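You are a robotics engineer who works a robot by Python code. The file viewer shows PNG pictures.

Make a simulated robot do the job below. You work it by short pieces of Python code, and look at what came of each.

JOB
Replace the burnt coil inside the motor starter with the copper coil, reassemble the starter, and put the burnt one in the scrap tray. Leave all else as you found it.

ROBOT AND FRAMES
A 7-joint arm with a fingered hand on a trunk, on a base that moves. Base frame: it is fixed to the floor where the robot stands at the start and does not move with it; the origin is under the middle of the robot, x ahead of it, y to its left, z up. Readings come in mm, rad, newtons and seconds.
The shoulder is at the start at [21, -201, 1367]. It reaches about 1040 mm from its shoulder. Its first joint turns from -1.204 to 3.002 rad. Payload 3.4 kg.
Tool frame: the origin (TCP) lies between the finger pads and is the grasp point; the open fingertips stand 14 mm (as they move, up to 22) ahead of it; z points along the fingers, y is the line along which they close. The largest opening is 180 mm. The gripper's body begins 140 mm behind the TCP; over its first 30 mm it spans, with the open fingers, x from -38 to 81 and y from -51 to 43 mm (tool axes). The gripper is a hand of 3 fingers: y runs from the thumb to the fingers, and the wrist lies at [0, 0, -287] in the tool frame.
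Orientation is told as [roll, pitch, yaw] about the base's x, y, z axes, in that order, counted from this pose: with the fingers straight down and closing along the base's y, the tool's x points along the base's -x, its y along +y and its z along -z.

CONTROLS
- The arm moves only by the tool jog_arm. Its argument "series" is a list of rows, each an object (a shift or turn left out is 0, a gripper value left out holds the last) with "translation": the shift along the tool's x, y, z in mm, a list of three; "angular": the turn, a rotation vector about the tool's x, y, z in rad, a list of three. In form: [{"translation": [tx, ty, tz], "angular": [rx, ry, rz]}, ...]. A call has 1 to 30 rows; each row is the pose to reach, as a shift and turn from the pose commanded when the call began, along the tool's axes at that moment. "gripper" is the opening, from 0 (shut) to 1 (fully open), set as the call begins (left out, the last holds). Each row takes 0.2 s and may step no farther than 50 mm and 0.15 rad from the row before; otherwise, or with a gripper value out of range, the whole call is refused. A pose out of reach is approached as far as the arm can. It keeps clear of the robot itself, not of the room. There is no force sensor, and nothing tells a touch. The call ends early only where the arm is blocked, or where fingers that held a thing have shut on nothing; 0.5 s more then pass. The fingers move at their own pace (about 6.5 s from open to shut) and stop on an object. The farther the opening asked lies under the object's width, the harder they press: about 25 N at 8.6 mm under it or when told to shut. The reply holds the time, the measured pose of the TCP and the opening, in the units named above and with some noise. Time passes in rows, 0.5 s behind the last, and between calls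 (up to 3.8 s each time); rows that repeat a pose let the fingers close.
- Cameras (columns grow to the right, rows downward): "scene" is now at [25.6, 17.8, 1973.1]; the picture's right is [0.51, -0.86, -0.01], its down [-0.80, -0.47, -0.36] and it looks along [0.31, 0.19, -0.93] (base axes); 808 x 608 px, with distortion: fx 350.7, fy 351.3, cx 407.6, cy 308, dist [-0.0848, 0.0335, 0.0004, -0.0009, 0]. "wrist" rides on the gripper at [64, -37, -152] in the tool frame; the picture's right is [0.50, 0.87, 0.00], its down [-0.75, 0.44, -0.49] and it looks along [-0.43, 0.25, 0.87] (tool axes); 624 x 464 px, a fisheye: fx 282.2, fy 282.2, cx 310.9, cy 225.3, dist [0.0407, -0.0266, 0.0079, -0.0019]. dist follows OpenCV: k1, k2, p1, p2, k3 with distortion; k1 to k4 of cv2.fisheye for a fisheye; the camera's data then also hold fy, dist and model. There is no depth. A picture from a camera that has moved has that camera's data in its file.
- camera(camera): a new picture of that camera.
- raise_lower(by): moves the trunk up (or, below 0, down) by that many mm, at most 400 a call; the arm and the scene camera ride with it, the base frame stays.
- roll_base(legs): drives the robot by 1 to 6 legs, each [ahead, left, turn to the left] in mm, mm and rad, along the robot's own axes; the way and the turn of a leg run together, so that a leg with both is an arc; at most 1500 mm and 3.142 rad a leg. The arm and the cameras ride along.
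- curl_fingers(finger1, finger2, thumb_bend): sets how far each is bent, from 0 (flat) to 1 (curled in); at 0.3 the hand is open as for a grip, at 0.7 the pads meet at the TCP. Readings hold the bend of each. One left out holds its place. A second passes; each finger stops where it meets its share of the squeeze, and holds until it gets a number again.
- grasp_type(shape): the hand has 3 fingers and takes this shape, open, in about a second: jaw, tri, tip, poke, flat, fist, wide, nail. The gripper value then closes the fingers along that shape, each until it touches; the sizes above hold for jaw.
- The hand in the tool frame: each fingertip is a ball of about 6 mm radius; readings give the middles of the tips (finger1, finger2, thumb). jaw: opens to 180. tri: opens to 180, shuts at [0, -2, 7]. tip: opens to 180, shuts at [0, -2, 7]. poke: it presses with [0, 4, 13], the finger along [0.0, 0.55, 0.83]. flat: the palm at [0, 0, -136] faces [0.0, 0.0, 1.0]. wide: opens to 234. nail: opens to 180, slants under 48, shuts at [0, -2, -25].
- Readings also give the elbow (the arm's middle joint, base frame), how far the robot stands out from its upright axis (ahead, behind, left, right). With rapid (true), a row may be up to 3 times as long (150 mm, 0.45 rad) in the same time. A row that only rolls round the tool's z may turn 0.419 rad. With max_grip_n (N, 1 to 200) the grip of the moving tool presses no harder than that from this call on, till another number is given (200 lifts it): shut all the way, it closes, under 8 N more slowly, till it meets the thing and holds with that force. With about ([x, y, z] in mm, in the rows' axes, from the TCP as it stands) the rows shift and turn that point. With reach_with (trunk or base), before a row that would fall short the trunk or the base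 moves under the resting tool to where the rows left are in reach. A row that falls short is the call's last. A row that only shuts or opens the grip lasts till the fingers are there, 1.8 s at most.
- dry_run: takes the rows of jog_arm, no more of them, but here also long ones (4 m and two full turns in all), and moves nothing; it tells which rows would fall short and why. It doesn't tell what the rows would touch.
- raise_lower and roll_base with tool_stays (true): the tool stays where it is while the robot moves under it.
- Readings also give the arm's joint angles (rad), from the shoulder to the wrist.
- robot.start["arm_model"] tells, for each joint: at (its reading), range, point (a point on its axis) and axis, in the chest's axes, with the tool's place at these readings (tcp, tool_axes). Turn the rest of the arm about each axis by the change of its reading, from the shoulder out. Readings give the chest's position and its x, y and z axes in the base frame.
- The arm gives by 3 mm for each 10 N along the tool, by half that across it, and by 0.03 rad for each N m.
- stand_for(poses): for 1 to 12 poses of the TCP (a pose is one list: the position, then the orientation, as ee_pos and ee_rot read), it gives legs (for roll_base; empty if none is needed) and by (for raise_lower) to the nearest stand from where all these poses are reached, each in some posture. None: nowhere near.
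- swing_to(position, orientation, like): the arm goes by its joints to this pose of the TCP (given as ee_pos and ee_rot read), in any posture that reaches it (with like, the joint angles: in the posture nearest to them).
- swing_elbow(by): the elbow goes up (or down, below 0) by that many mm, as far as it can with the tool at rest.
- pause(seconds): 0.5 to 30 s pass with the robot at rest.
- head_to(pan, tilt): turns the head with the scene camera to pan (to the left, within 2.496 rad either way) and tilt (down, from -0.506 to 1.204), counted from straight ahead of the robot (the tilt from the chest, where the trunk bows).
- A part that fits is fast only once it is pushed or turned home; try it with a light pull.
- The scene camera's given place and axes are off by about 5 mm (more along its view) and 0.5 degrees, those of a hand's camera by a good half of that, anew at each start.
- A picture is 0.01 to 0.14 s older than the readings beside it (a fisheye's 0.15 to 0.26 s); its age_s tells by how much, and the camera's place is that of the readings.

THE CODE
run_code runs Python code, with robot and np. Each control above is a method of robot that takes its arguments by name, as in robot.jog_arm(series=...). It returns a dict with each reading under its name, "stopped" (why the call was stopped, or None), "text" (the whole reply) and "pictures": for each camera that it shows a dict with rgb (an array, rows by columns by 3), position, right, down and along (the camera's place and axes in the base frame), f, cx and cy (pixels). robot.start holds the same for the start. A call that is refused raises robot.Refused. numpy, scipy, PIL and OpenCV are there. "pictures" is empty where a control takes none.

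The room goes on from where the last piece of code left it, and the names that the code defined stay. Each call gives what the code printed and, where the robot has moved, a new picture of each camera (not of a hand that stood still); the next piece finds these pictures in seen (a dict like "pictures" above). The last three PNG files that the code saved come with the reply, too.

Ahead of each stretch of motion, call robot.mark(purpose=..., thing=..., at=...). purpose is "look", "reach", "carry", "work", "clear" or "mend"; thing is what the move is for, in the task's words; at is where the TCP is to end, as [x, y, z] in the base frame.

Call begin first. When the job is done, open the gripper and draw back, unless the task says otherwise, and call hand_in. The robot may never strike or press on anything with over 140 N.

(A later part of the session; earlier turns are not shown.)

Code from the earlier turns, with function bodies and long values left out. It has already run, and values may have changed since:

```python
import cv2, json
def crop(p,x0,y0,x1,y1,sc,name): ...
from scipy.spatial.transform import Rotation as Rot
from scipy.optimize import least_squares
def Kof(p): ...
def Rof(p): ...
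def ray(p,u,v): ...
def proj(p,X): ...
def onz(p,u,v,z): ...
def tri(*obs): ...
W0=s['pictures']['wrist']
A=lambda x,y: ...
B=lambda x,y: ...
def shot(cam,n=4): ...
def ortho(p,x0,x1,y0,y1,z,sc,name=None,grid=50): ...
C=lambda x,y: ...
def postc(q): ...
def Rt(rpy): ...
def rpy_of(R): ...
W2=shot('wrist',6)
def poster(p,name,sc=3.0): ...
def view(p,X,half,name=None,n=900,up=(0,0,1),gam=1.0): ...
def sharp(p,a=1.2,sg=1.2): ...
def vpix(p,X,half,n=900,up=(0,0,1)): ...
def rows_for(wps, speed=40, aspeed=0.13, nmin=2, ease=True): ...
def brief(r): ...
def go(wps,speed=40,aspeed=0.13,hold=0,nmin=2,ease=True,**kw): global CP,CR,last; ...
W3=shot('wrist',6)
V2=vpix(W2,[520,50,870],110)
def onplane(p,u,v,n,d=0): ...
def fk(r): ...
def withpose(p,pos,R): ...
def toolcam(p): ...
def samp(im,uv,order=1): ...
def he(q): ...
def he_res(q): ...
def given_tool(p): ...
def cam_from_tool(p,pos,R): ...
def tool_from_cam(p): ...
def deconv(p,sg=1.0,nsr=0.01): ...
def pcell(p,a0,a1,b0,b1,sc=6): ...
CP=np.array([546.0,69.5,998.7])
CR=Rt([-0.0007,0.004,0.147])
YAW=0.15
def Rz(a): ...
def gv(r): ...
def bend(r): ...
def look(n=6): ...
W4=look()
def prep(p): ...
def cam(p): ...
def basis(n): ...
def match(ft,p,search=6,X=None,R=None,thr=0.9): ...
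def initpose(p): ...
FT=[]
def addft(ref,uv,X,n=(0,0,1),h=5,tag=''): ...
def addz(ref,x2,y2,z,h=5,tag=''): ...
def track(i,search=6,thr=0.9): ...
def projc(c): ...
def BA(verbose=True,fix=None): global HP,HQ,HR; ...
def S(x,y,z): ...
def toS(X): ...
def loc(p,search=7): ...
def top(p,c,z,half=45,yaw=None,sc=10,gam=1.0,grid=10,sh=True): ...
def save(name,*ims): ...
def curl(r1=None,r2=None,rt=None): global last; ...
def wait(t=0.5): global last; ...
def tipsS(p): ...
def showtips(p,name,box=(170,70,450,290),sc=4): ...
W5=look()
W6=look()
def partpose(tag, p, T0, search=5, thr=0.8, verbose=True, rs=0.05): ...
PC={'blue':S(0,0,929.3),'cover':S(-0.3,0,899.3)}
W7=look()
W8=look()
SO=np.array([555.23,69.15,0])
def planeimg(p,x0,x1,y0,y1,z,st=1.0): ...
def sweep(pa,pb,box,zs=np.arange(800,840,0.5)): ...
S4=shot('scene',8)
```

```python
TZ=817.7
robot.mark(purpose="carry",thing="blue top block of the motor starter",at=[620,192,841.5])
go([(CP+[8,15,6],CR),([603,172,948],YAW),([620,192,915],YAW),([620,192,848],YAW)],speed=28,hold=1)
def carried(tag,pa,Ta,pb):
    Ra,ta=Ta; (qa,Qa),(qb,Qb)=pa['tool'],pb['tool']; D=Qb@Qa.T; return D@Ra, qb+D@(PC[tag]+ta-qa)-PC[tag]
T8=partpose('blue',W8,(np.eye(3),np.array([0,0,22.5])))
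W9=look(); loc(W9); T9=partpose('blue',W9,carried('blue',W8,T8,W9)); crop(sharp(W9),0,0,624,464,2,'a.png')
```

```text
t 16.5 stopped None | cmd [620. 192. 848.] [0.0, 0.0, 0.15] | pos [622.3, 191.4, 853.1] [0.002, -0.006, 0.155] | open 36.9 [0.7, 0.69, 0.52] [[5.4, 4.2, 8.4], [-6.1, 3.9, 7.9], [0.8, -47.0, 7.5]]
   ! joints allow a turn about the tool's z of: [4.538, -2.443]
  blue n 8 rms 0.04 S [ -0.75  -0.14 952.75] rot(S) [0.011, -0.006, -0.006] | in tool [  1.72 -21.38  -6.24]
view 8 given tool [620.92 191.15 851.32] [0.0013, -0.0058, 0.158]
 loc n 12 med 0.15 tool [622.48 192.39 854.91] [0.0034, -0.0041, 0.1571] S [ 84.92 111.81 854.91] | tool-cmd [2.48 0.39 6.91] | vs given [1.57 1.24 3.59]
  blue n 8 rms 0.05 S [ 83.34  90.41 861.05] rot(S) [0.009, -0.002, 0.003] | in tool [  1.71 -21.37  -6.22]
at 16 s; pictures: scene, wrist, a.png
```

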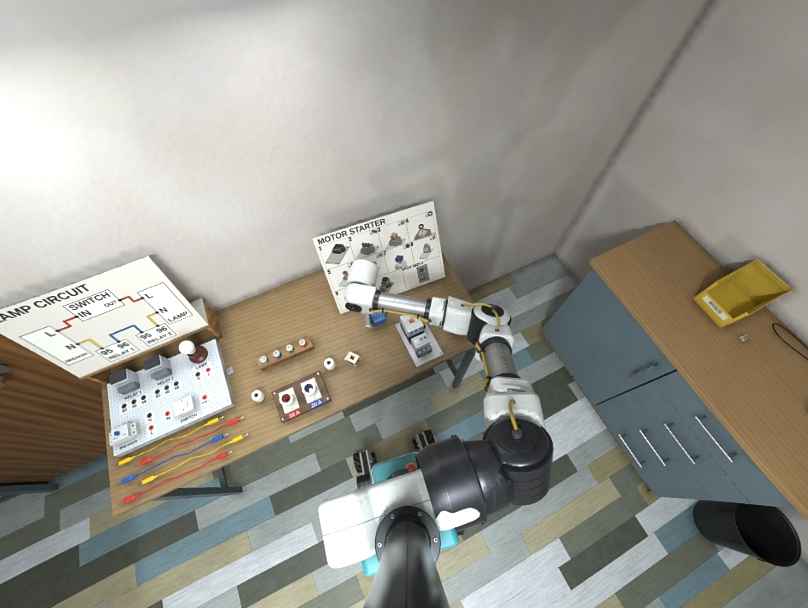

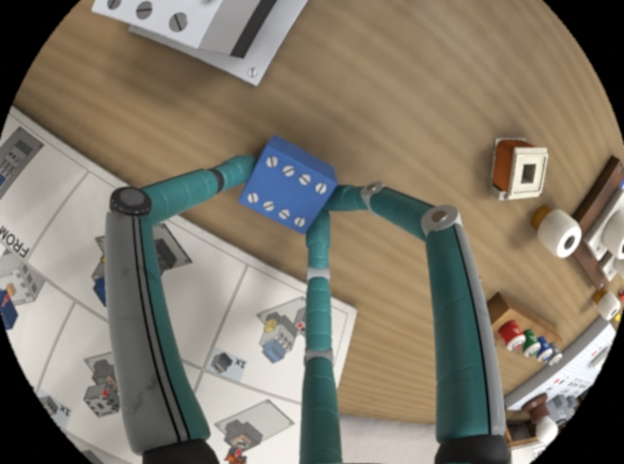

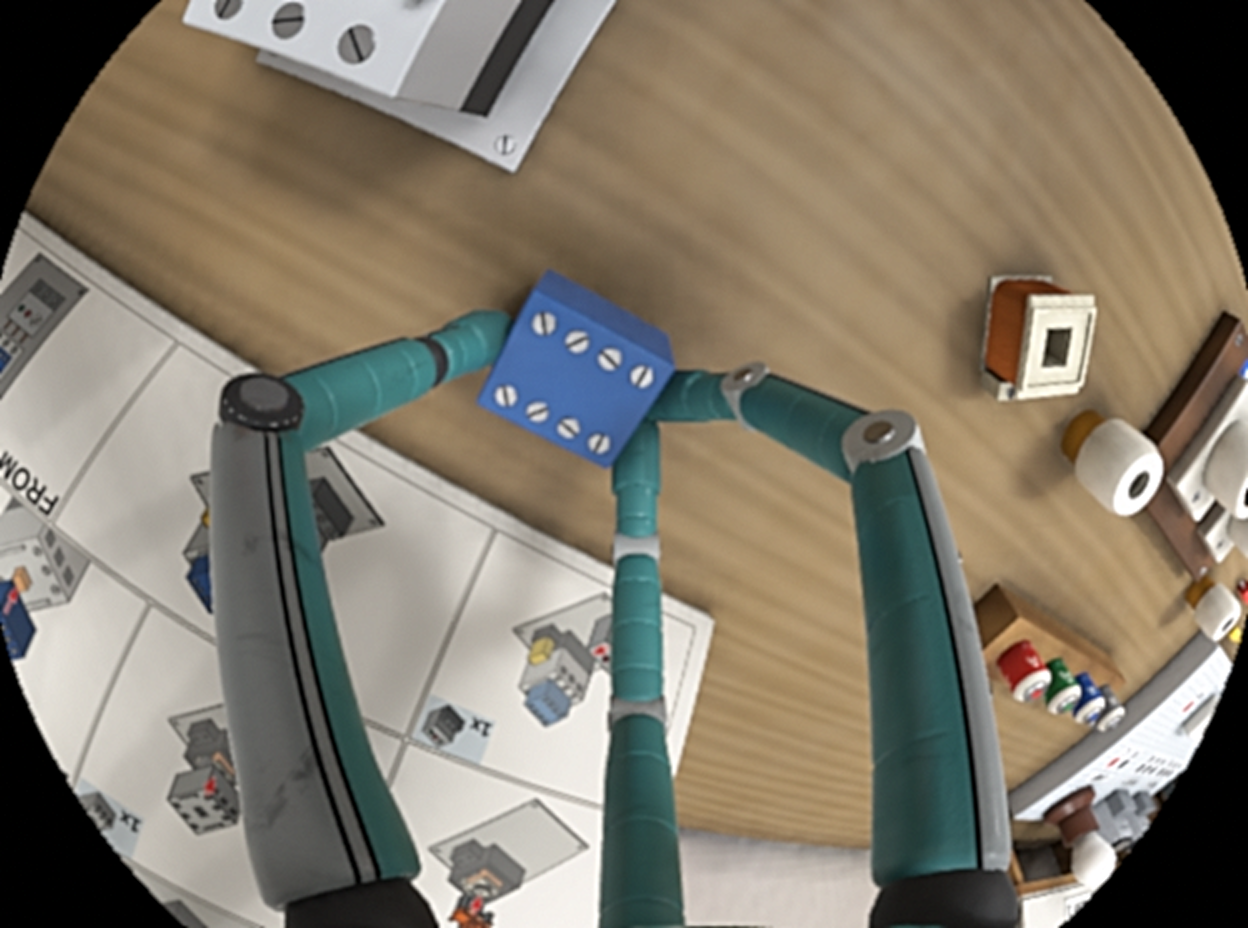

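```python
go([([620,192,836.8],[-0.004,0.003,YAW])],speed=4,hold=3)
W10=look(); loc(W10); T10=partpose('blue',W10,carried('blue',W9,T9,W10)); showtips(W10,'a.png');
```

```text
t 17.9 stopped None | cmd [620.  192.  836.8] [-0.004, 0.003, 0.15] | pos [621.8, 191.1, 843.7] [-0.005, -0.003, 0.157] | open 36.9 [0.7, 0.7, 0.52] [[5.4, 4.2, 8.4], [-6.1, 3.9, 7.9], [0.8, -47.0, 7.5]]
   ! joints allow a turn about the tool's z of: [4.538, -2.443]
view 9 given tool [622.31 191.66 841.08] [-0.0069, -0.002, 0.1567]
 loc n 12 med 0.07 tool [622.48 191.95 841.69] [-0.0061, -0.0021, 0.1569] S [ 84.85 111.37 841.69] | tool-cmd [ 2.48 -0.05  4.89] | vs given [0.17 0.29 0.61]
  blue n 8 rms 0.07 S [ 83.15  89.91 848.83] rot(S) [-0.004, 0.003, 0.004] | in tool [  1.83 -21.49  -7.01]
at 18 s; pictures: scene, wrist, a.png
```

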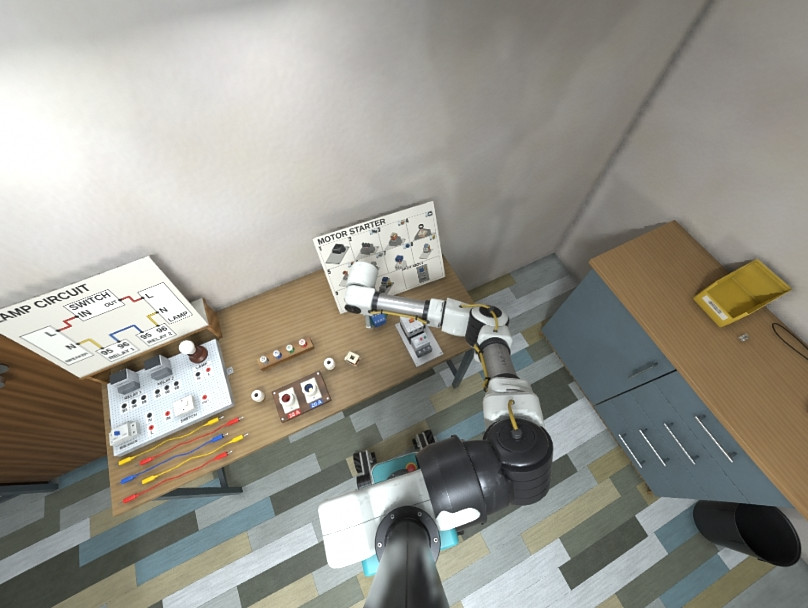

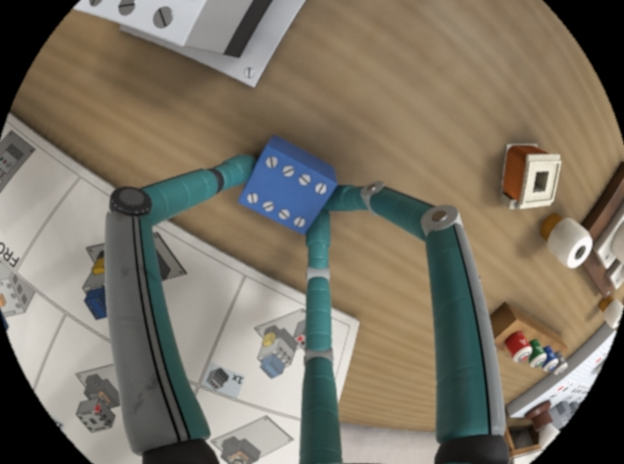

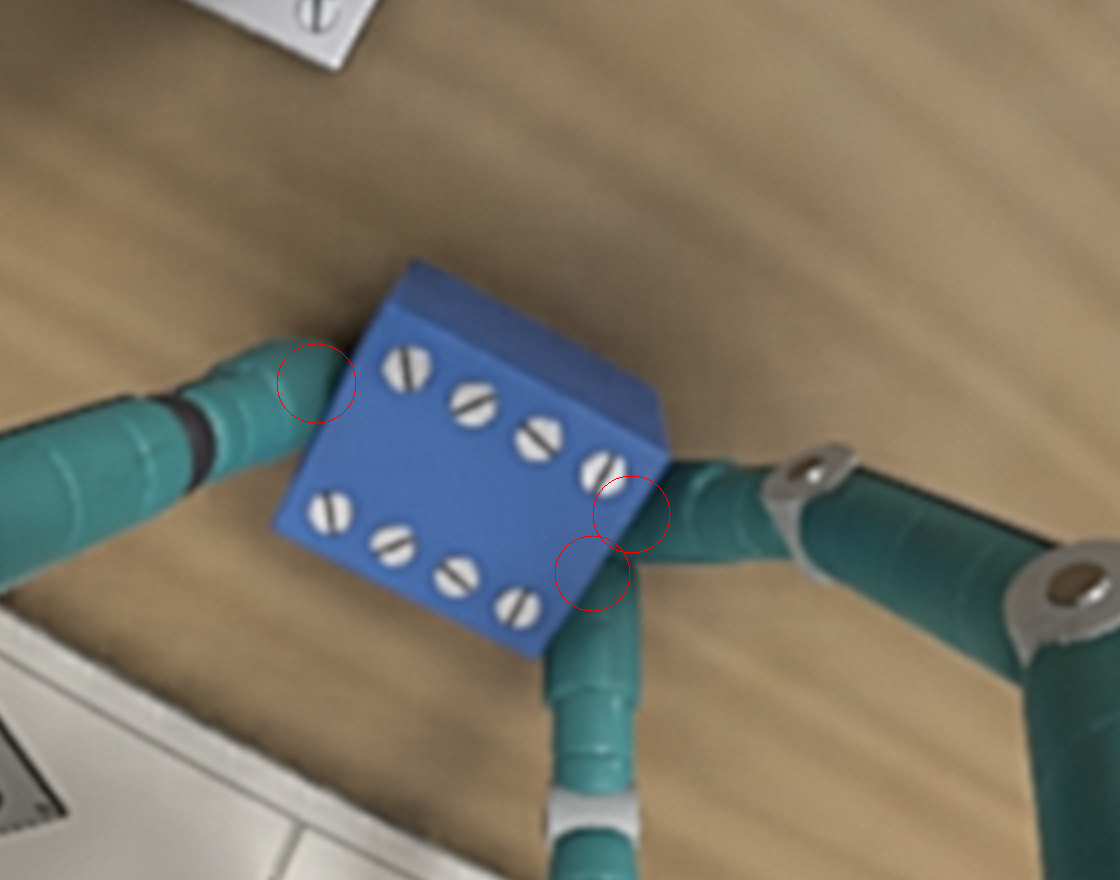

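```python
robot.mark(purpose="clear",thing="blue top block of the motor starter",at=[620,192,900])
curl(55,55,56)
robot.mark(purpose="reach",thing="grey cover of the motor starter",at=S(0,-4,895).tolist())
OFF=np.array([1.6,-0.5,3.5])
go([([620,192,880],YAW),([610,170,930],YAW),(S(0,20,945)-OFF,YAW),(S(0,-4,932)-OFF,YAW)],speed=30,hold=3)
W11=look(); loc(W11); crop(sharp(W11),0,0,624,464,2,'a.png'); save('b.png',top(W11,SO,899.7,40,sc=9),top(W11,SO,909,40,sc=9))
```

```text
t 19.3 stopped None | cmd [620.  192.  836.8] [-0.004, 0.003, 0.15] | pos [622.4, 190.8, 840.5] [-0.001, 0.0, 0.156] | open 79.7 [0.5, 0.51, 0.47] [[43.3, 24.7, 8.1], [-42.9, 25.1, 8.0], [0.2, -58.1, 7.5]]
t 21.8 stopped None | cmd [554.23  65.69 928.5 ] [0.0, 0.0, 0.15] | pos [555.4, 64.1, 931.4] [-0.001, 0.0, 0.156] | open 83.8 [0.48, 0.48, 0.47] [[47.7, 28.3, 6.9], [-48.0, 27.6, 7.0], [0.2, -58.1, 7.5]]
   ! joints allow a turn about the tool's z of: [3.84, -2.443]
view 10 given tool [556.32  64.71 930.05] [-0.0033, -0.0027, 0.1548]
 loc n 49 med 0.05 tool [557.03  65.04 930.75] [-0.0026, -0.0023, 0.1559] S [  1.17  -4.33 930.75] | tool-cmd [ 2.8  -0.66  2.25] | vs given [0.71 0.33 0.7 ]
at 22 s; pictures: scene, wrist, a.png, b.png
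```

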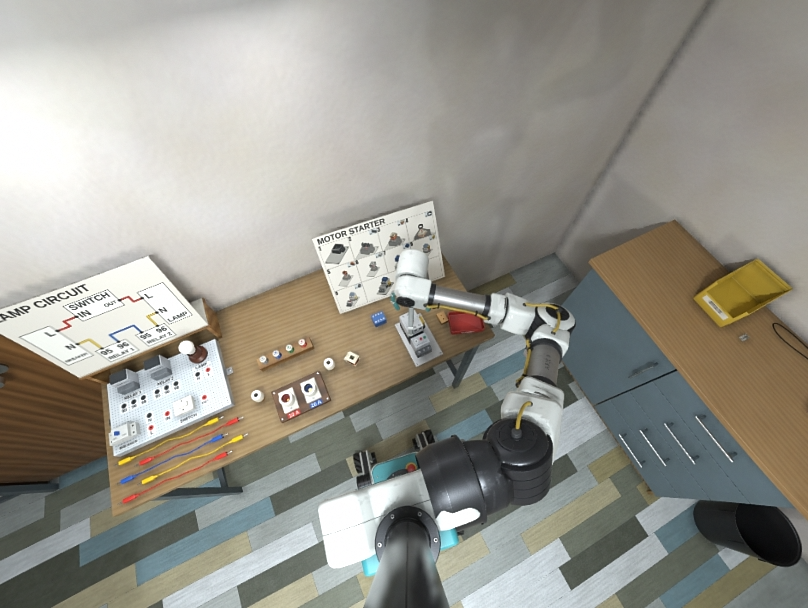

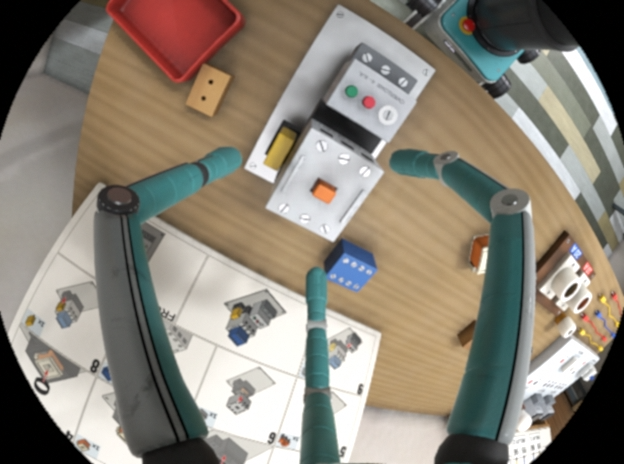

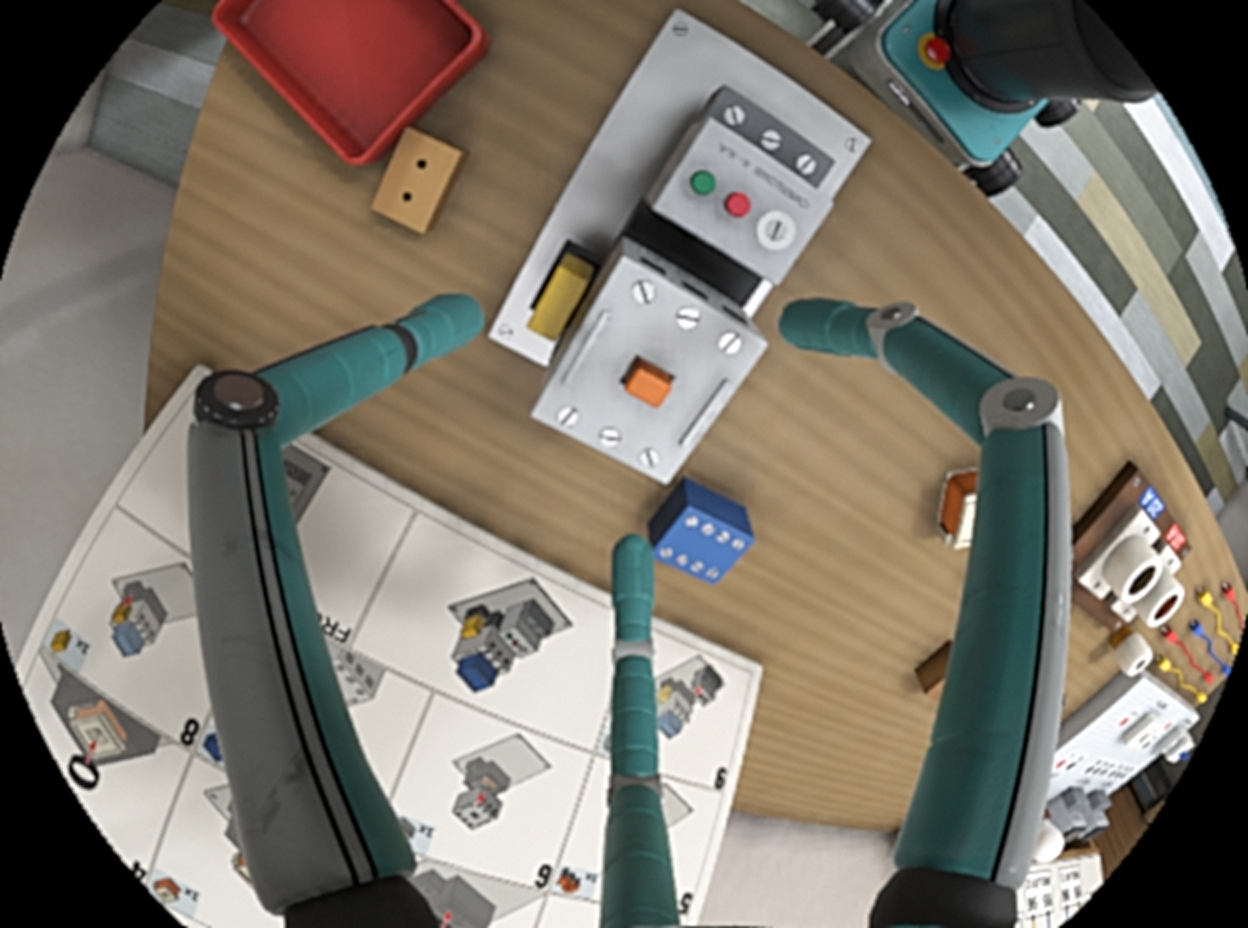

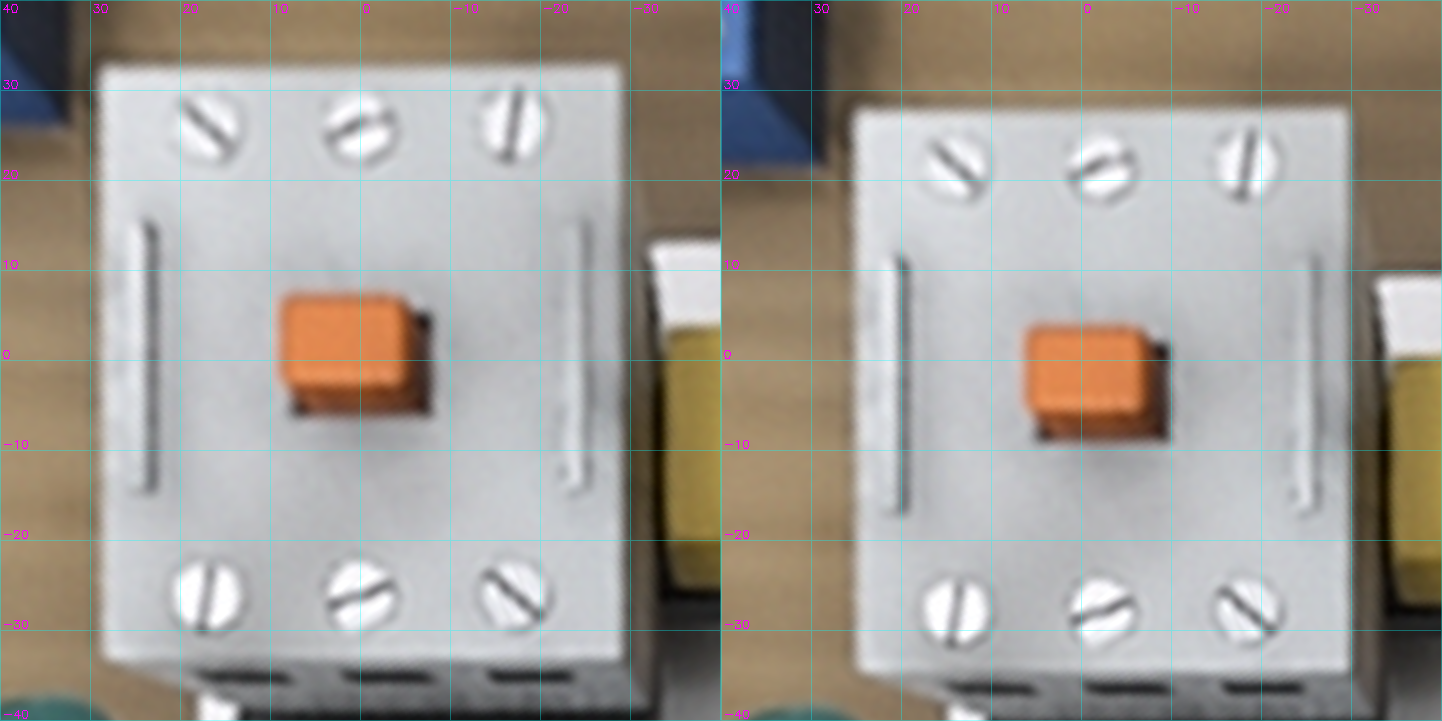

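```python
def rect(hx,hy,z,cx=0,cy=0,m=2.5,sides='FBLR'):
    e=dict(F=((-hx,-hy+m,z),(-hx,hy-m,z)),B=((hx,-hy+m,z),(hx,hy-m,z)),L=((-hx+m,hy,z),(hx-m,hy,z)),R=((-hx+m,-hy,z),(hx-m,-hy,z)))
    return [np.array(e[k],float)+[cx,cy,0] for k in sides]
def edgefit(p,edges,R,t,search=(5,3,1.6),rs=0.03,zs=5,ys=1.0,name=None,verbose=True,label='',gam=0.6,step=1.5,half=60):
    cp=cam(p); prep(p); im=255*(p['rgb']/255.)**gam; Xs=[];Ds=[]
    for a,b in edges:
        n=max(1,int(np.linalg.norm(b-a)/step)); f=(np.arange(n)+.5)/n; Xs.append(a+f[:,None]*(b-a)); Ds.append(np.tile((b-a)/np.linalg.norm(b-a),(n,1)))
    Xs=np.vstack(Xs);Ds=np.vstack(Ds); R0_,t0=R.copy(),np.array(t,float); x=np.zeros(6)
    for se in search:
        uv=proj(cp,Xs@R.T+t); d=proj(cp,(Xs+.5*Ds)@R.T+t)-uv; d/=np.linalg.norm(d,axis=1,keepdims=True); nr=np.c_[-d[:,1],d[:,0]]
        ts=np.arange(-se-.5,se+.51,0.125); Q=(uv[:,None]+ts[None,:,None]*nr[:,None]).astype(np.float32)
        v=cv2.remap(im.astype(np.float32),Q[...,0],Q[...,1],cv2.INTER_LANCZOS4); g=np.linalg.norm(v[:,8:]-v[:,:-8],axis=2); tt=ts[4:-4]
        k=np.argmax(g,1); gm=g.max(1); w=np.clip(g-0.75*gm[:,None],0,None)*(np.abs(tt[None]-tt[k][:,None])<1.3); off=(w*tt).sum(1)/(w.sum(1)+1e-9)
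        tgt=uv+off[:,None]*nr; ok=(k>0)&(k<len(tt)-1)&(gm>3)&(samp(p['mask'],tgt,0)<.5); wt=np.minimum(gm/15,1)[ok]
        def f(x):
            Rr=Rot.from_rotvec(x[3:]).as_matrix()@R0_
            return np.r_[wt*((proj(cp,Xs[ok]@Rr.T+t0+x[:3])-tgt[ok])*nr[ok]).sum(1)/0.4,x[3:5]/rs,x[2]/zs,x[5]/ys]
        r=least_squares(f,x,loss='soft_l1',x_scale=[1,1,1,.02,.02,.02]) if zs>1 else least_squares(lambda x:(lambda e:np.r_[np.sign(e[:-4])*np.sqrt(np.log1p(e[:-4]**2)),e[-4:]])(f(x)),x,x_scale=[1,1,1,.02,.02,.02])
        x=r.x; R=Rot.from_rotvec(x[3:]).as_matrix()@R0_; t=t0+x[:3]
    tp,tR=tool_from_cam(cp)
    if verbose: print(' ',label,'n',ok.sum(),'/',len(ok),'mad',(np.median(np.abs(r.fun[:-4]))*.4).round(2),'S',toS(t),'rot(S)',Rot.from_matrix(Rz(YAW).T@R).as_rotvec().round(3).tolist(),'| in tool',tR.T@(t-tp))
    if name:
        sc=7; c=proj(cp,t)[0].astype(int); x0,y0=max(c[0]-half,0),max(c[1]-half,0)
        o=cv2.resize((255*(sharp(p)['rgb']/255.)**gam).astype(np.uint8)[y0:y0+2*half,x0:x0+2*half],None,fx=sc,fy=sc,interpolation=cv2.INTER_CUBIC)
        for q in proj(cp,Xs@R.T+t): cv2.circle(o,tuple(np.round((q-[x0,y0]+.5)*sc-.5).astype(int).tolist()),1,(255,0,0),-1)
        for q in tgt[ok]: cv2.circle(o,tuple(np.round((q-[x0,y0]+.5)*sc-.5).astype(int).tolist()),1,(0,255,0),-1)
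        save(name,o)
    return R,t
def ride(pa,T,pb):
    (qa,Qa),(qb,Qb)=pa['tool'],pb['tool']; D=Qb@Qa.T; return D@T[0],qb+D@(T[1]-qa)
RS=Rz(YAW)
E_COV=rect(33,29,0)
for f in FT:
    if f['tag']=='cover': f['on']=False
COV0=edgefit(W11,E_COV,RS,S(0,0,899.7),rs=.003,label='cover')
curl(51,51,42)
OFF=np.array([2.4,-0.6,3.0])
go([(S(-0.3,-4,897.5)-OFF,[0,0.002,YAW-0.004])],speed=10,hold=3)
W12=look(); loc(W12); print(tipsS(W12)); COV0=edgefit(W12,E_COV,RS,S(0,0,899.7),rs=.003,label='cover',name='b.png',half=80); showtips(W12,'a.png');
```

```text
cover n 150 / 150 mad 0.12 S [ -0.77  -0.18 900.13] rot(S) [-0.004, -0.009, 0.003] | in tool [ 1.98  4.25 30.61]
t 22.7 stopped None | cmd [554.23  65.69 928.5 ] [0.0, 0.0, 0.15] | pos [555.5, 64.4, 931.6] [-0.001, 0.0, 0.156] | open 67.1 [0.5, 0.5, 0.54] [[44.7, 26.1, 7.2], [-45.1, 25.6, 6.9], [-0.2, -43.7, 6.6]]
t 24.4 stopped None | cmd [553.13  65.75 894.5 ] [-0.0, 0.002, 0.146] | pos [554.4, 63.9, 898.4] [-0.001, -0.003, 0.146] | open 67.1 [0.5, 0.5, 0.54] [[44.7, 26.1, 7.2], [-45.1, 25.6, 6.9], [-0.2, -43.7, 6.6]]
   ! joints allow a turn about the tool's z of: [4.014, -2.443]
view 11 given tool [553.72  63.68 897.27] [-0.0034, -0.0015, 0.1463]
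 loc n 35 med 0.05 tool [555.08  65.77 897.36] [-0.0015, -0.0013, 0.1474] S [ -0.65  -3.32 897.36] | tool-cmd [1.95 0.02 2.86] | vs given [1.36 2.1  0.09]
[[-45.27  22.88 890.07]
 [ 44.53  22.15 890.48]
 [ -0.55 -47.03 890.83]]
  cover n 134 / 150 mad 0.07 S [ -0.24   0.01 899.39] rot(S) [0.001, -0.002, 0.006] | in tool [-0.41  3.32 -2.03]
at 24 s; pictures: scene, wrist, b.png, a.png
```

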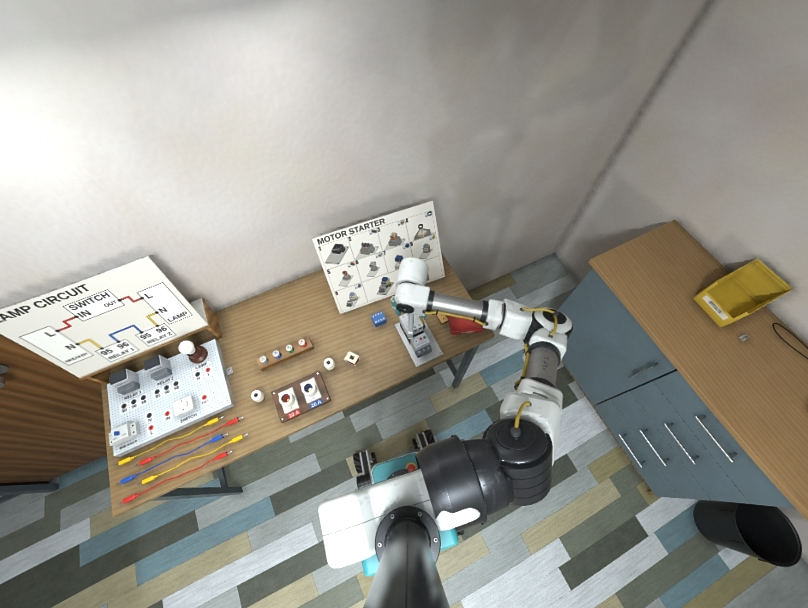

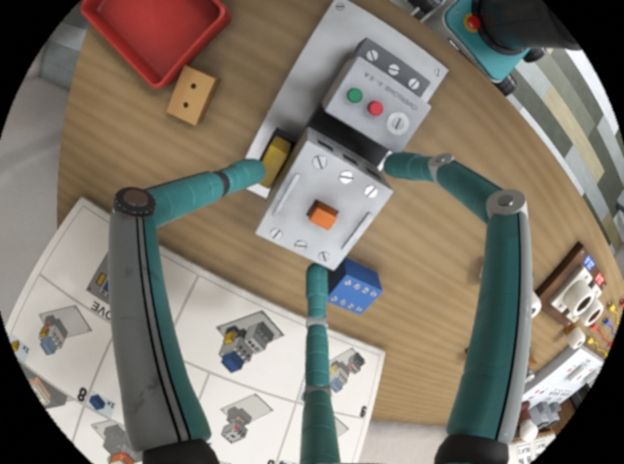

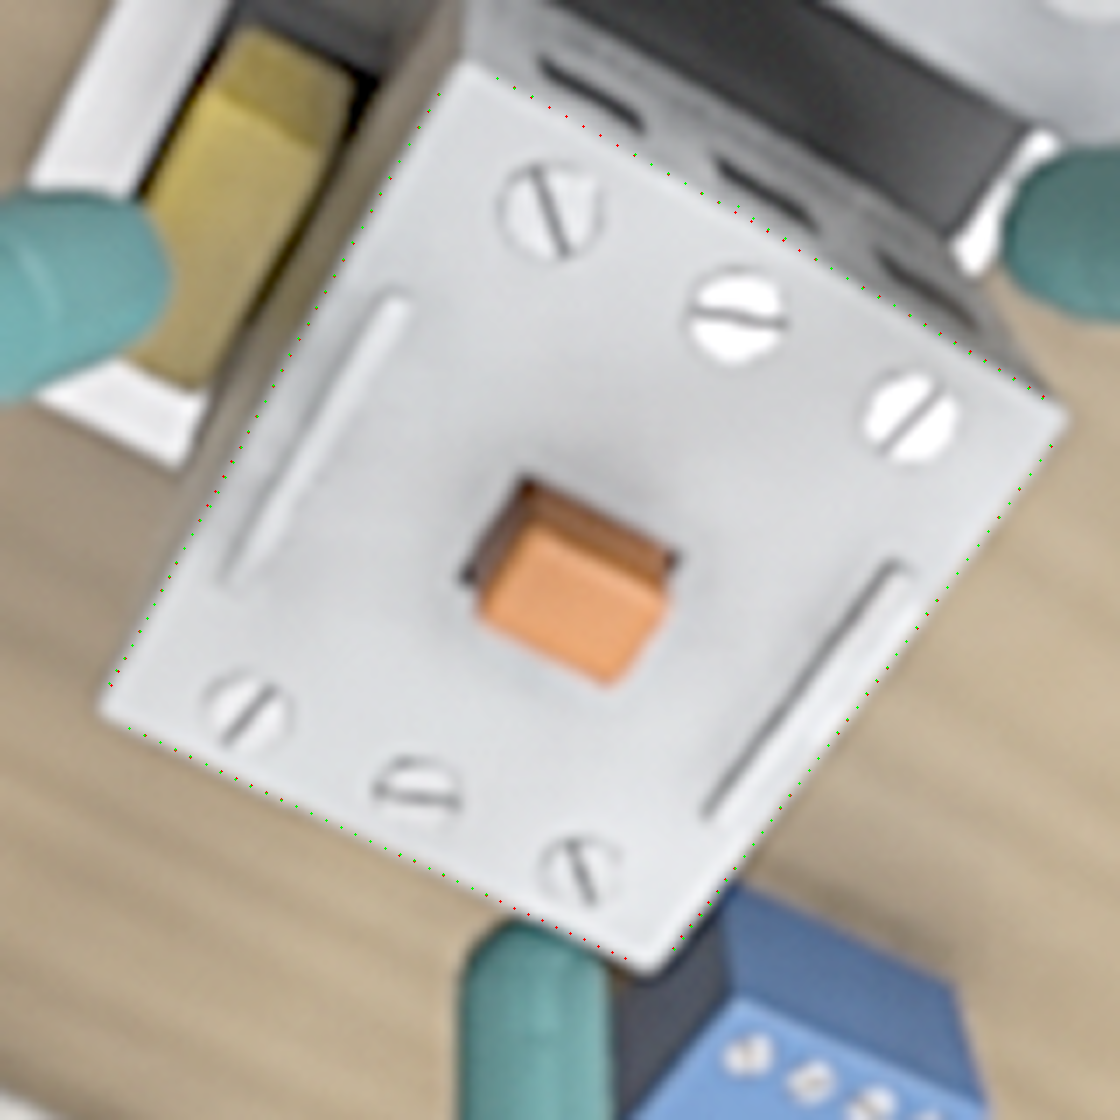

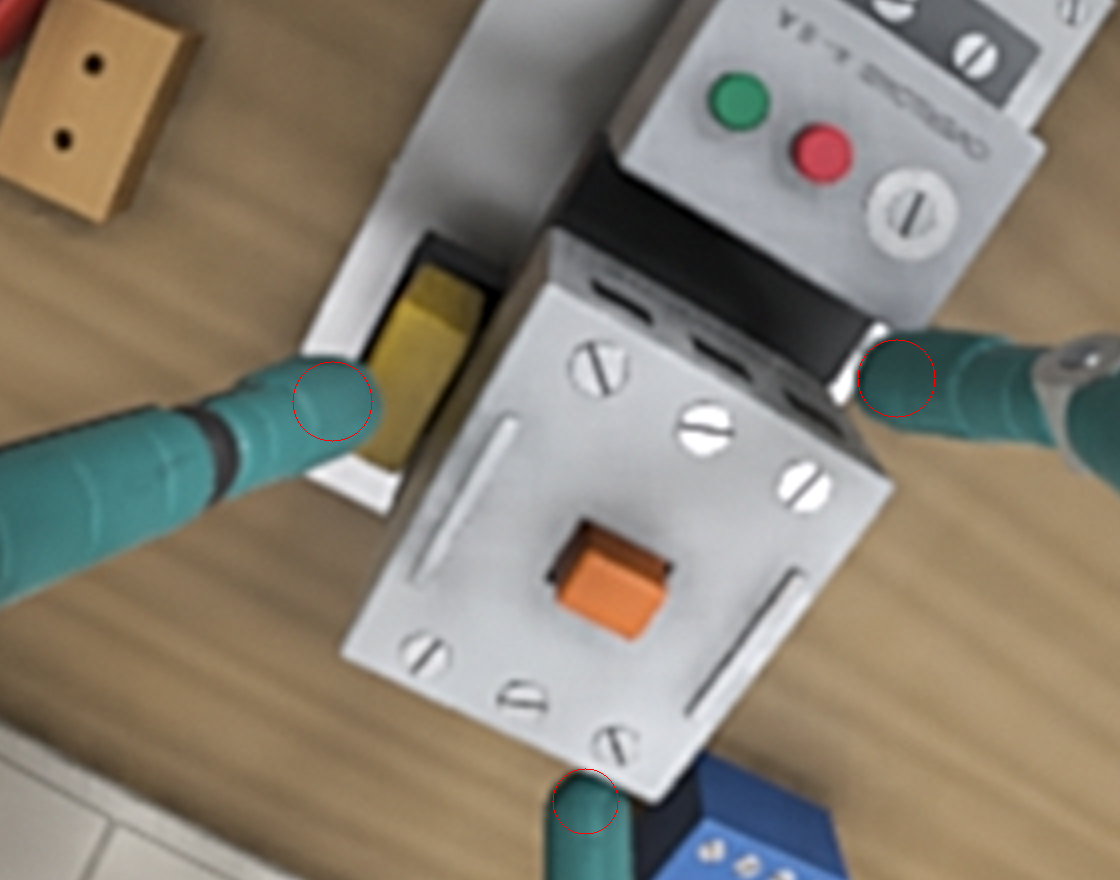

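```python
curl(36,36,26)
W13=look(); loc(W13); print(tipsS(W13)); Tc=edgefit(W13,E_COV,*COV0,label='cover')
robot.mark(purpose="work",thing="grey cover of the motor starter",at=(CP+OFF+[0,0,70]).tolist())
go([(CP+[0,0,10],CR)],speed=2,hold=2)
W14=look(); loc(W14); print(tipsS(W14)); Tc=edgefit(W14,E_COV,*ride(W13,Tc,W14),search=(8,4,2),label='cover')
save('a.png',showtips(W13,None,(200,90,430,300),3),showtips(W14,None,(200,90,430,300),3))
```

```text
t 25.5 stopped None | cmd [553.13  65.75 894.5 ] [-0.0, 0.002, 0.146] | pos [554.8, 63.2, 897.2] [-0.003, -0.003, 0.146] | open 48.1 [0.53, 0.54, 0.61] [[37.7, 22.0, 8.0], [-36.6, 20.7, 7.5], [0.0, -28.0, 8.1]]
view 12 given tool [553.79  62.15 896.96] [-0.0052, -0.0008, 0.1476]
 loc n 35 med 0.04 tool [555.03  64.84 897.46] [-0.0025, -0.0014, 0.1469] S [ -0.84  -4.23 897.46] | tool-cmd [ 1.9  -0.91  2.96] | vs given [1.24 2.69 0.5 ]
[[-38.46  17.86 889.35]
 [ 35.84  16.33 889.96]
 [ -0.91 -32.25 889.43]]
  cover n 109 / 150 mad 0.09 S [ -0.16   0.03 899.22] rot(S) [0.008, -0.007, 0.004] | in tool [-0.67  4.26 -1.78]
t 27.5 stopped None | cmd [553.13  65.75 904.5 ] [-0.0, 0.002, 0.146] | pos [554.8, 64.7, 907.6] [-0.001, -0.001, 0.146] | open 47.4 [0.53, 0.54, 0.62] [[36.8, 24.2, 8.3], [-36.6, 21.9, 8.2], [0.0, -25.8, 7.4]]
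   ! joints allow a turn about the tool's z of: [3.84, -2.443]
view 13 given tool [553.79  63.04 907.52] [-0.0032, -0.0021, 0.1466]
 loc n 41 med 0.05 tool [555.29  64.67 906.53] [-0.0019, -0.0014, 0.1474] S [ -0.62  -4.44 906.53] | tool-cmd [ 2.15 -1.08  2.03] | vs given [ 1.49  1.63 -0.99]
[[-37.34  19.84 898.13]
 [ 36.05  17.35 898.34]
 [ -0.67 -30.26 899.18]]
  cover n 109 / 150 mad 0.07 S [  0.37   3.02 908.02] rot(S) [-0.001, -0.009, -0.004] | in tool [-0.97  7.46 -1.51]
at 27 s; pictures: scene, wrist, a.png
```

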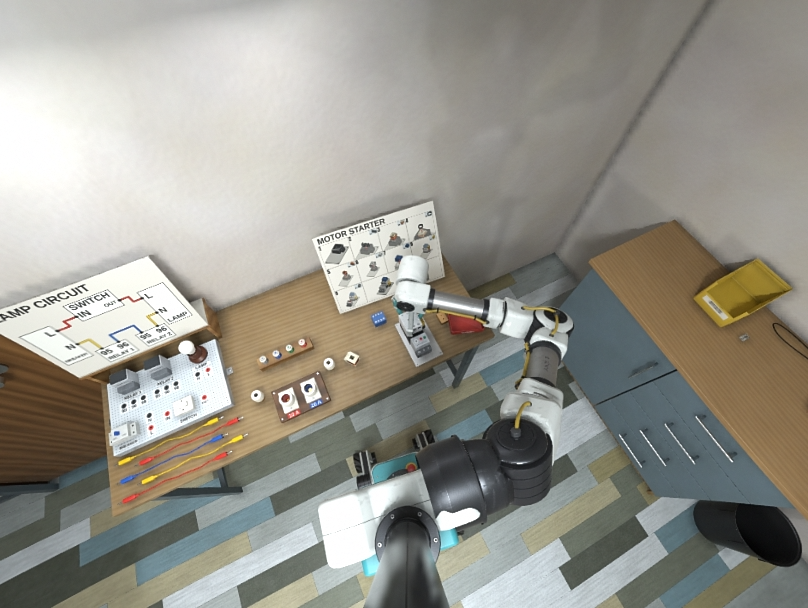

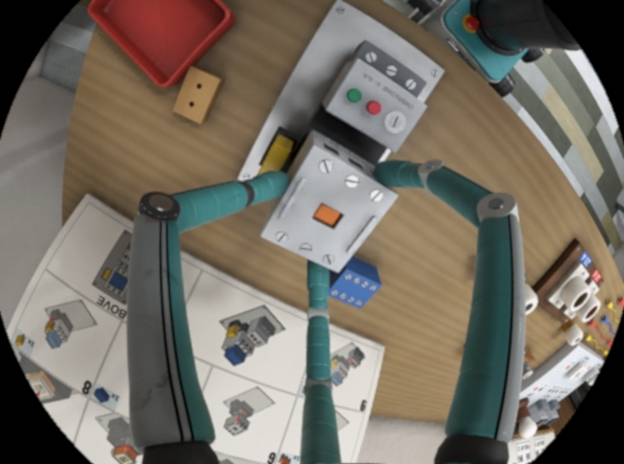

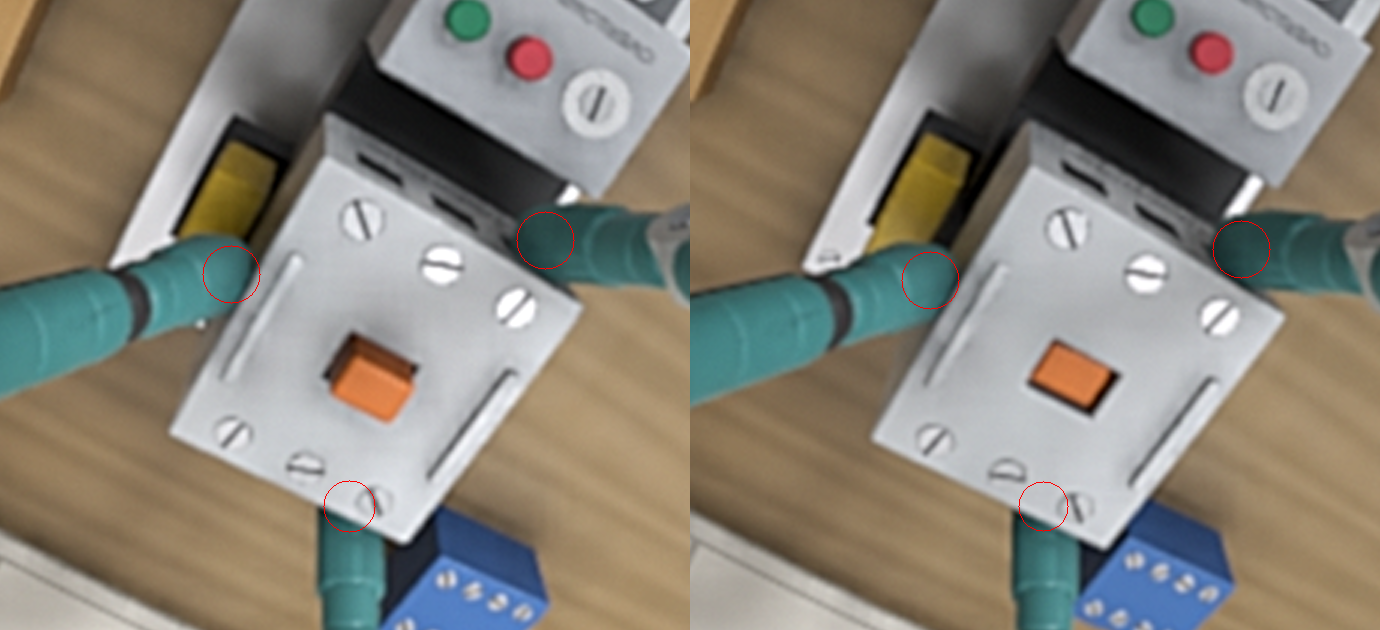

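```python
p1=CP+RS@[-0.5,-2.9,1.5]
go([(p1,CR),(p1+[0,0,64],CR)],speed=6,hold=2)
W15=look(); loc(W15); Tc=edgefit(W15,E_COV,*ride(W14,Tc,W15),search=(6,4,2),label='cover')
S4=shot('scene',8)
save('a.png',showtips(W15,None,(200,70,430,300),3),view(deconv(S4,0.7,0.02),S(0,0,900),70,n=690,gam=.8))
```

```text
t 30.5 stopped None | cmd [553.07  62.81 970.  ] [-0.0, 0.002, 0.146] | pos [554.5, 61.9, 973.7] [-0.001, -0.003, 0.146] | open 47.2 [0.53, 0.54, 0.62] [[36.8, 24.2, 8.3], [-36.6, 22.4, 8.0], [0.0, -25.8, 7.4]]
   ! joints allow a turn about the tool's z of: [3.665, -2.443]
view 14 given tool [553.51  62.36 971.8 ] [-0.004, -0.0023, 0.1473]
 loc n 57 med 0.04 tool [555.94  62.34 972.57] [-0.0022, -0.0022, 0.1474] S [ -0.32  -6.84 972.57] | tool-cmd [ 2.87 -0.47  2.57] | vs given [ 2.43 -0.02  0.77]
  cover n 109 / 150 mad 0.08 S [  0.71   0.86 974.17] rot(S) [-0.007, -0.005, -0.004] | in tool [-1.01  7.7  -1.61]
at 31 s; pictures: scene, wrist, a.png
```

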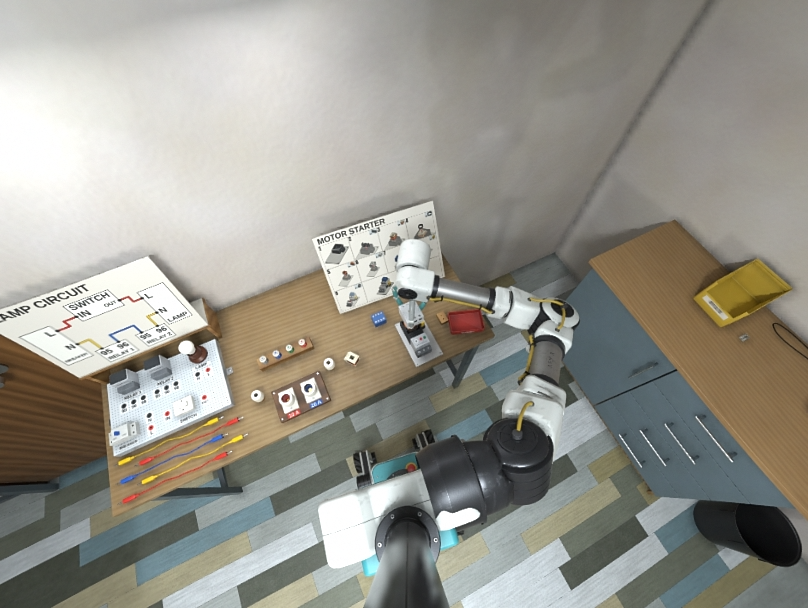

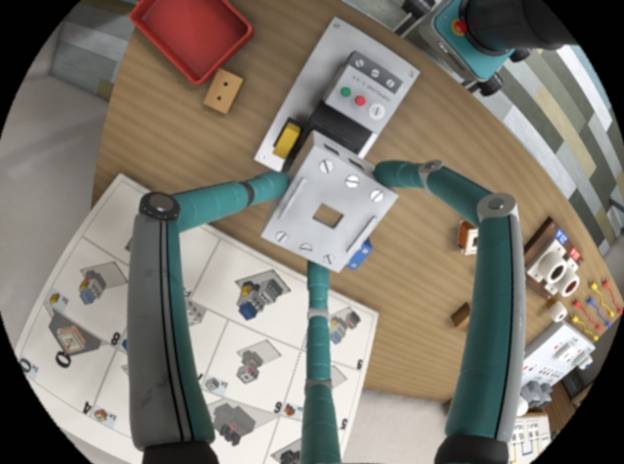

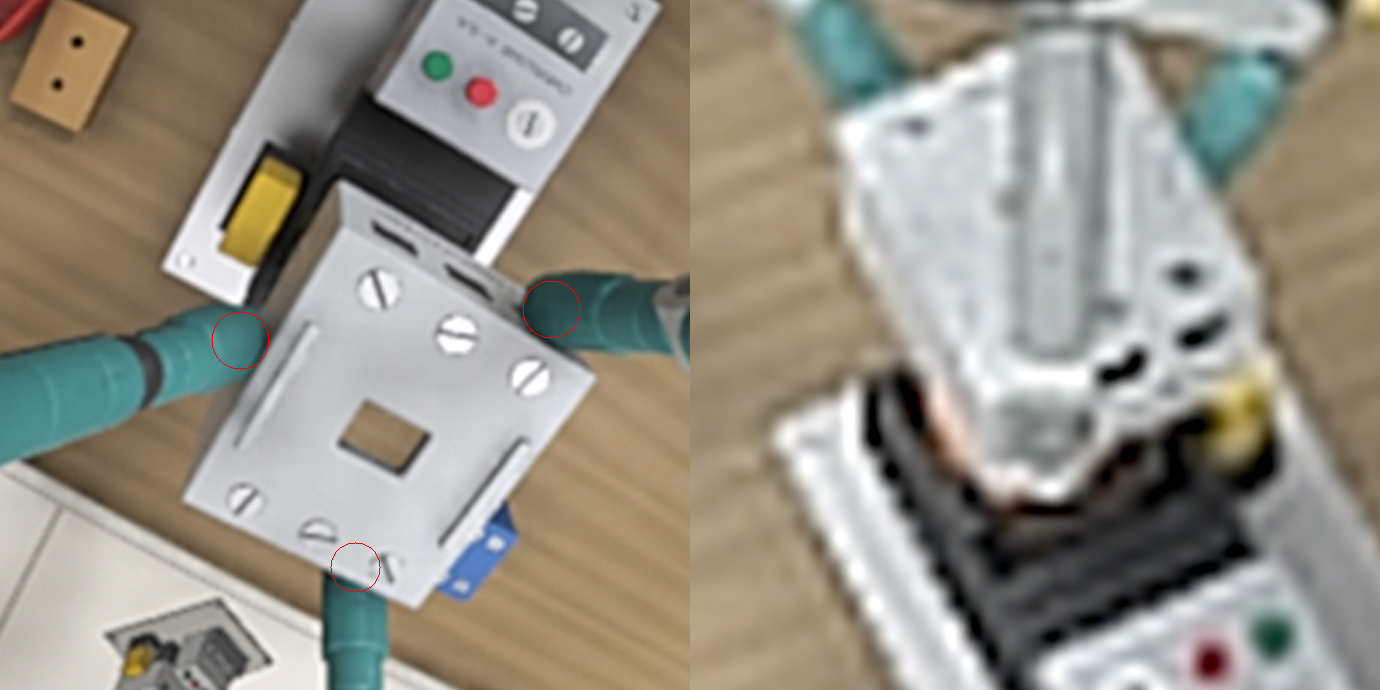

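```python
c=cam(W15); R,t=Tc
u,v=200+(338+.5)/3-.5,70+(178+.5)/3-.5
hs=np.arange(35,60,.25); e=[np.linalg.norm(proj(c,t+R@[-33,-29,-h])[0]-[u,v]) for h in hs]; print('cover height',hs[np.argmin(e)],min(e))
c=cam(W2); _,u,v=V2(476,513); e=[np.linalg.norm(proj(c,S(-33.3,-29,899.5-h))[0]-[u,v]) for h in hs]; print('cover height',hs[np.argmin(e)],min(e))
robot.mark(purpose="carry",thing="grey cover of the motor starter",at=[618,275,864])
go([([575,140,972],CR),([612,262,930],YAW),([616,275,900],YAW),([616,275,868],[0.002,0.004,YAW])],speed=30,hold=3)
W16=look(); loc(W16); Tc16=edgefit(W16,E_COV,*ride(W15,Tc,W16),label='cover')
```

```text
cover height 47.5 0.47467572819212484
cover height 45.5 0.6934436007141782
t 33.4 stopped None | cmd [616. 275. 868.] [0.002, 0.004, 0.15] | pos [617.0, 273.9, 873.2] [0.001, -0.002, 0.155] | open 46.9 [0.53, 0.54, 0.62] [[36.8, 24.2, 8.3], [-36.6, 22.2, 7.2], [0.0, -25.8, 7.4]]
   ! joints allow a turn about the tool's z of: [4.363, -2.443]
view 15 given tool [616.73 274.18 870.92] [0.0003, -0.0016, 0.1557]
 loc n 20 med 0.08 tool [617.8  275.42 870.82] [0.0014, -0.001, 0.1586] S [ 92.69 194.6  870.82] | tool-cmd [1.8  0.42 2.82] | vs given [ 1.07  1.24 -0.1 ]
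  cover n 106 / 150 mad 0.11 S [ 91.62 201.9  874.82] rot(S) [-0.046, -0.026, -0.005] | in tool [ 1.    7.32 -3.99]
at 33 s; pictures: scene, wrist
```

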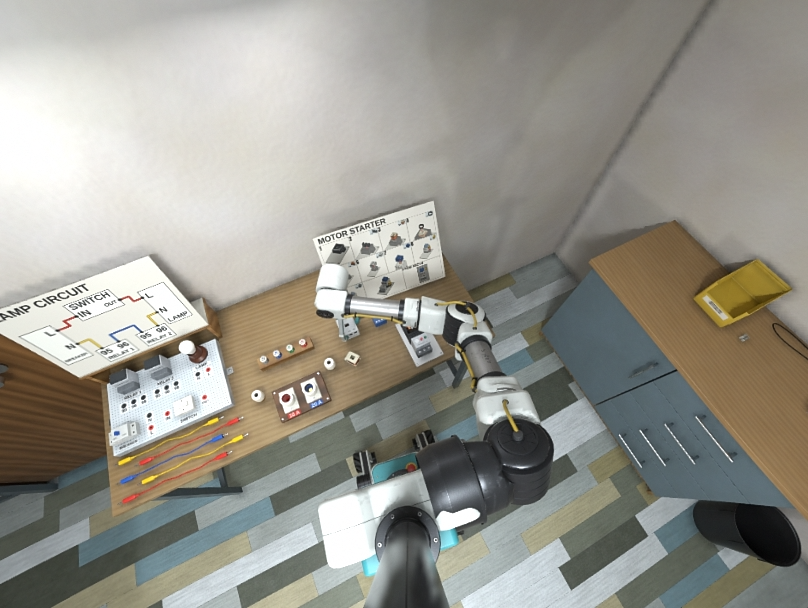

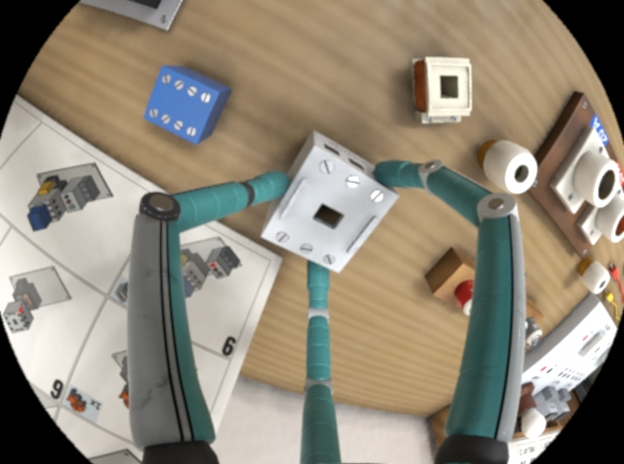

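```python
edgefit(W16,E_COV,*ride(W15,Tc,W16),label='cover',name='b.png',half=80)
edgefit(W16,E_COV,*ride(W15,Tc,W16),label='cover',search=(1.6,1.6))
save('a.png',showtips(W15,None,(200,90,430,300),3),showtips(W16,None,(200,90,430,300),3))
save('c.png',*[view(deconv(cam(p),0.9,0.01),[507,292,835],38,n=480) for p in (W10,W16,W3)])
```

```text
cover n 106 / 150 mad 0.11 S [ 91.62 201.9  874.82] rot(S) [-0.046, -0.026, -0.005] | in tool [ 1.    7.32 -3.99]
  cover n 109 / 150 mad 0.05 S [ 93.42 202.3  873.09] rot(S) [-0.016, 0.0, 0.005] | in tool [-0.8   7.7  -2.26]
at 33 s; pictures: b.png, a.png, c.png
```

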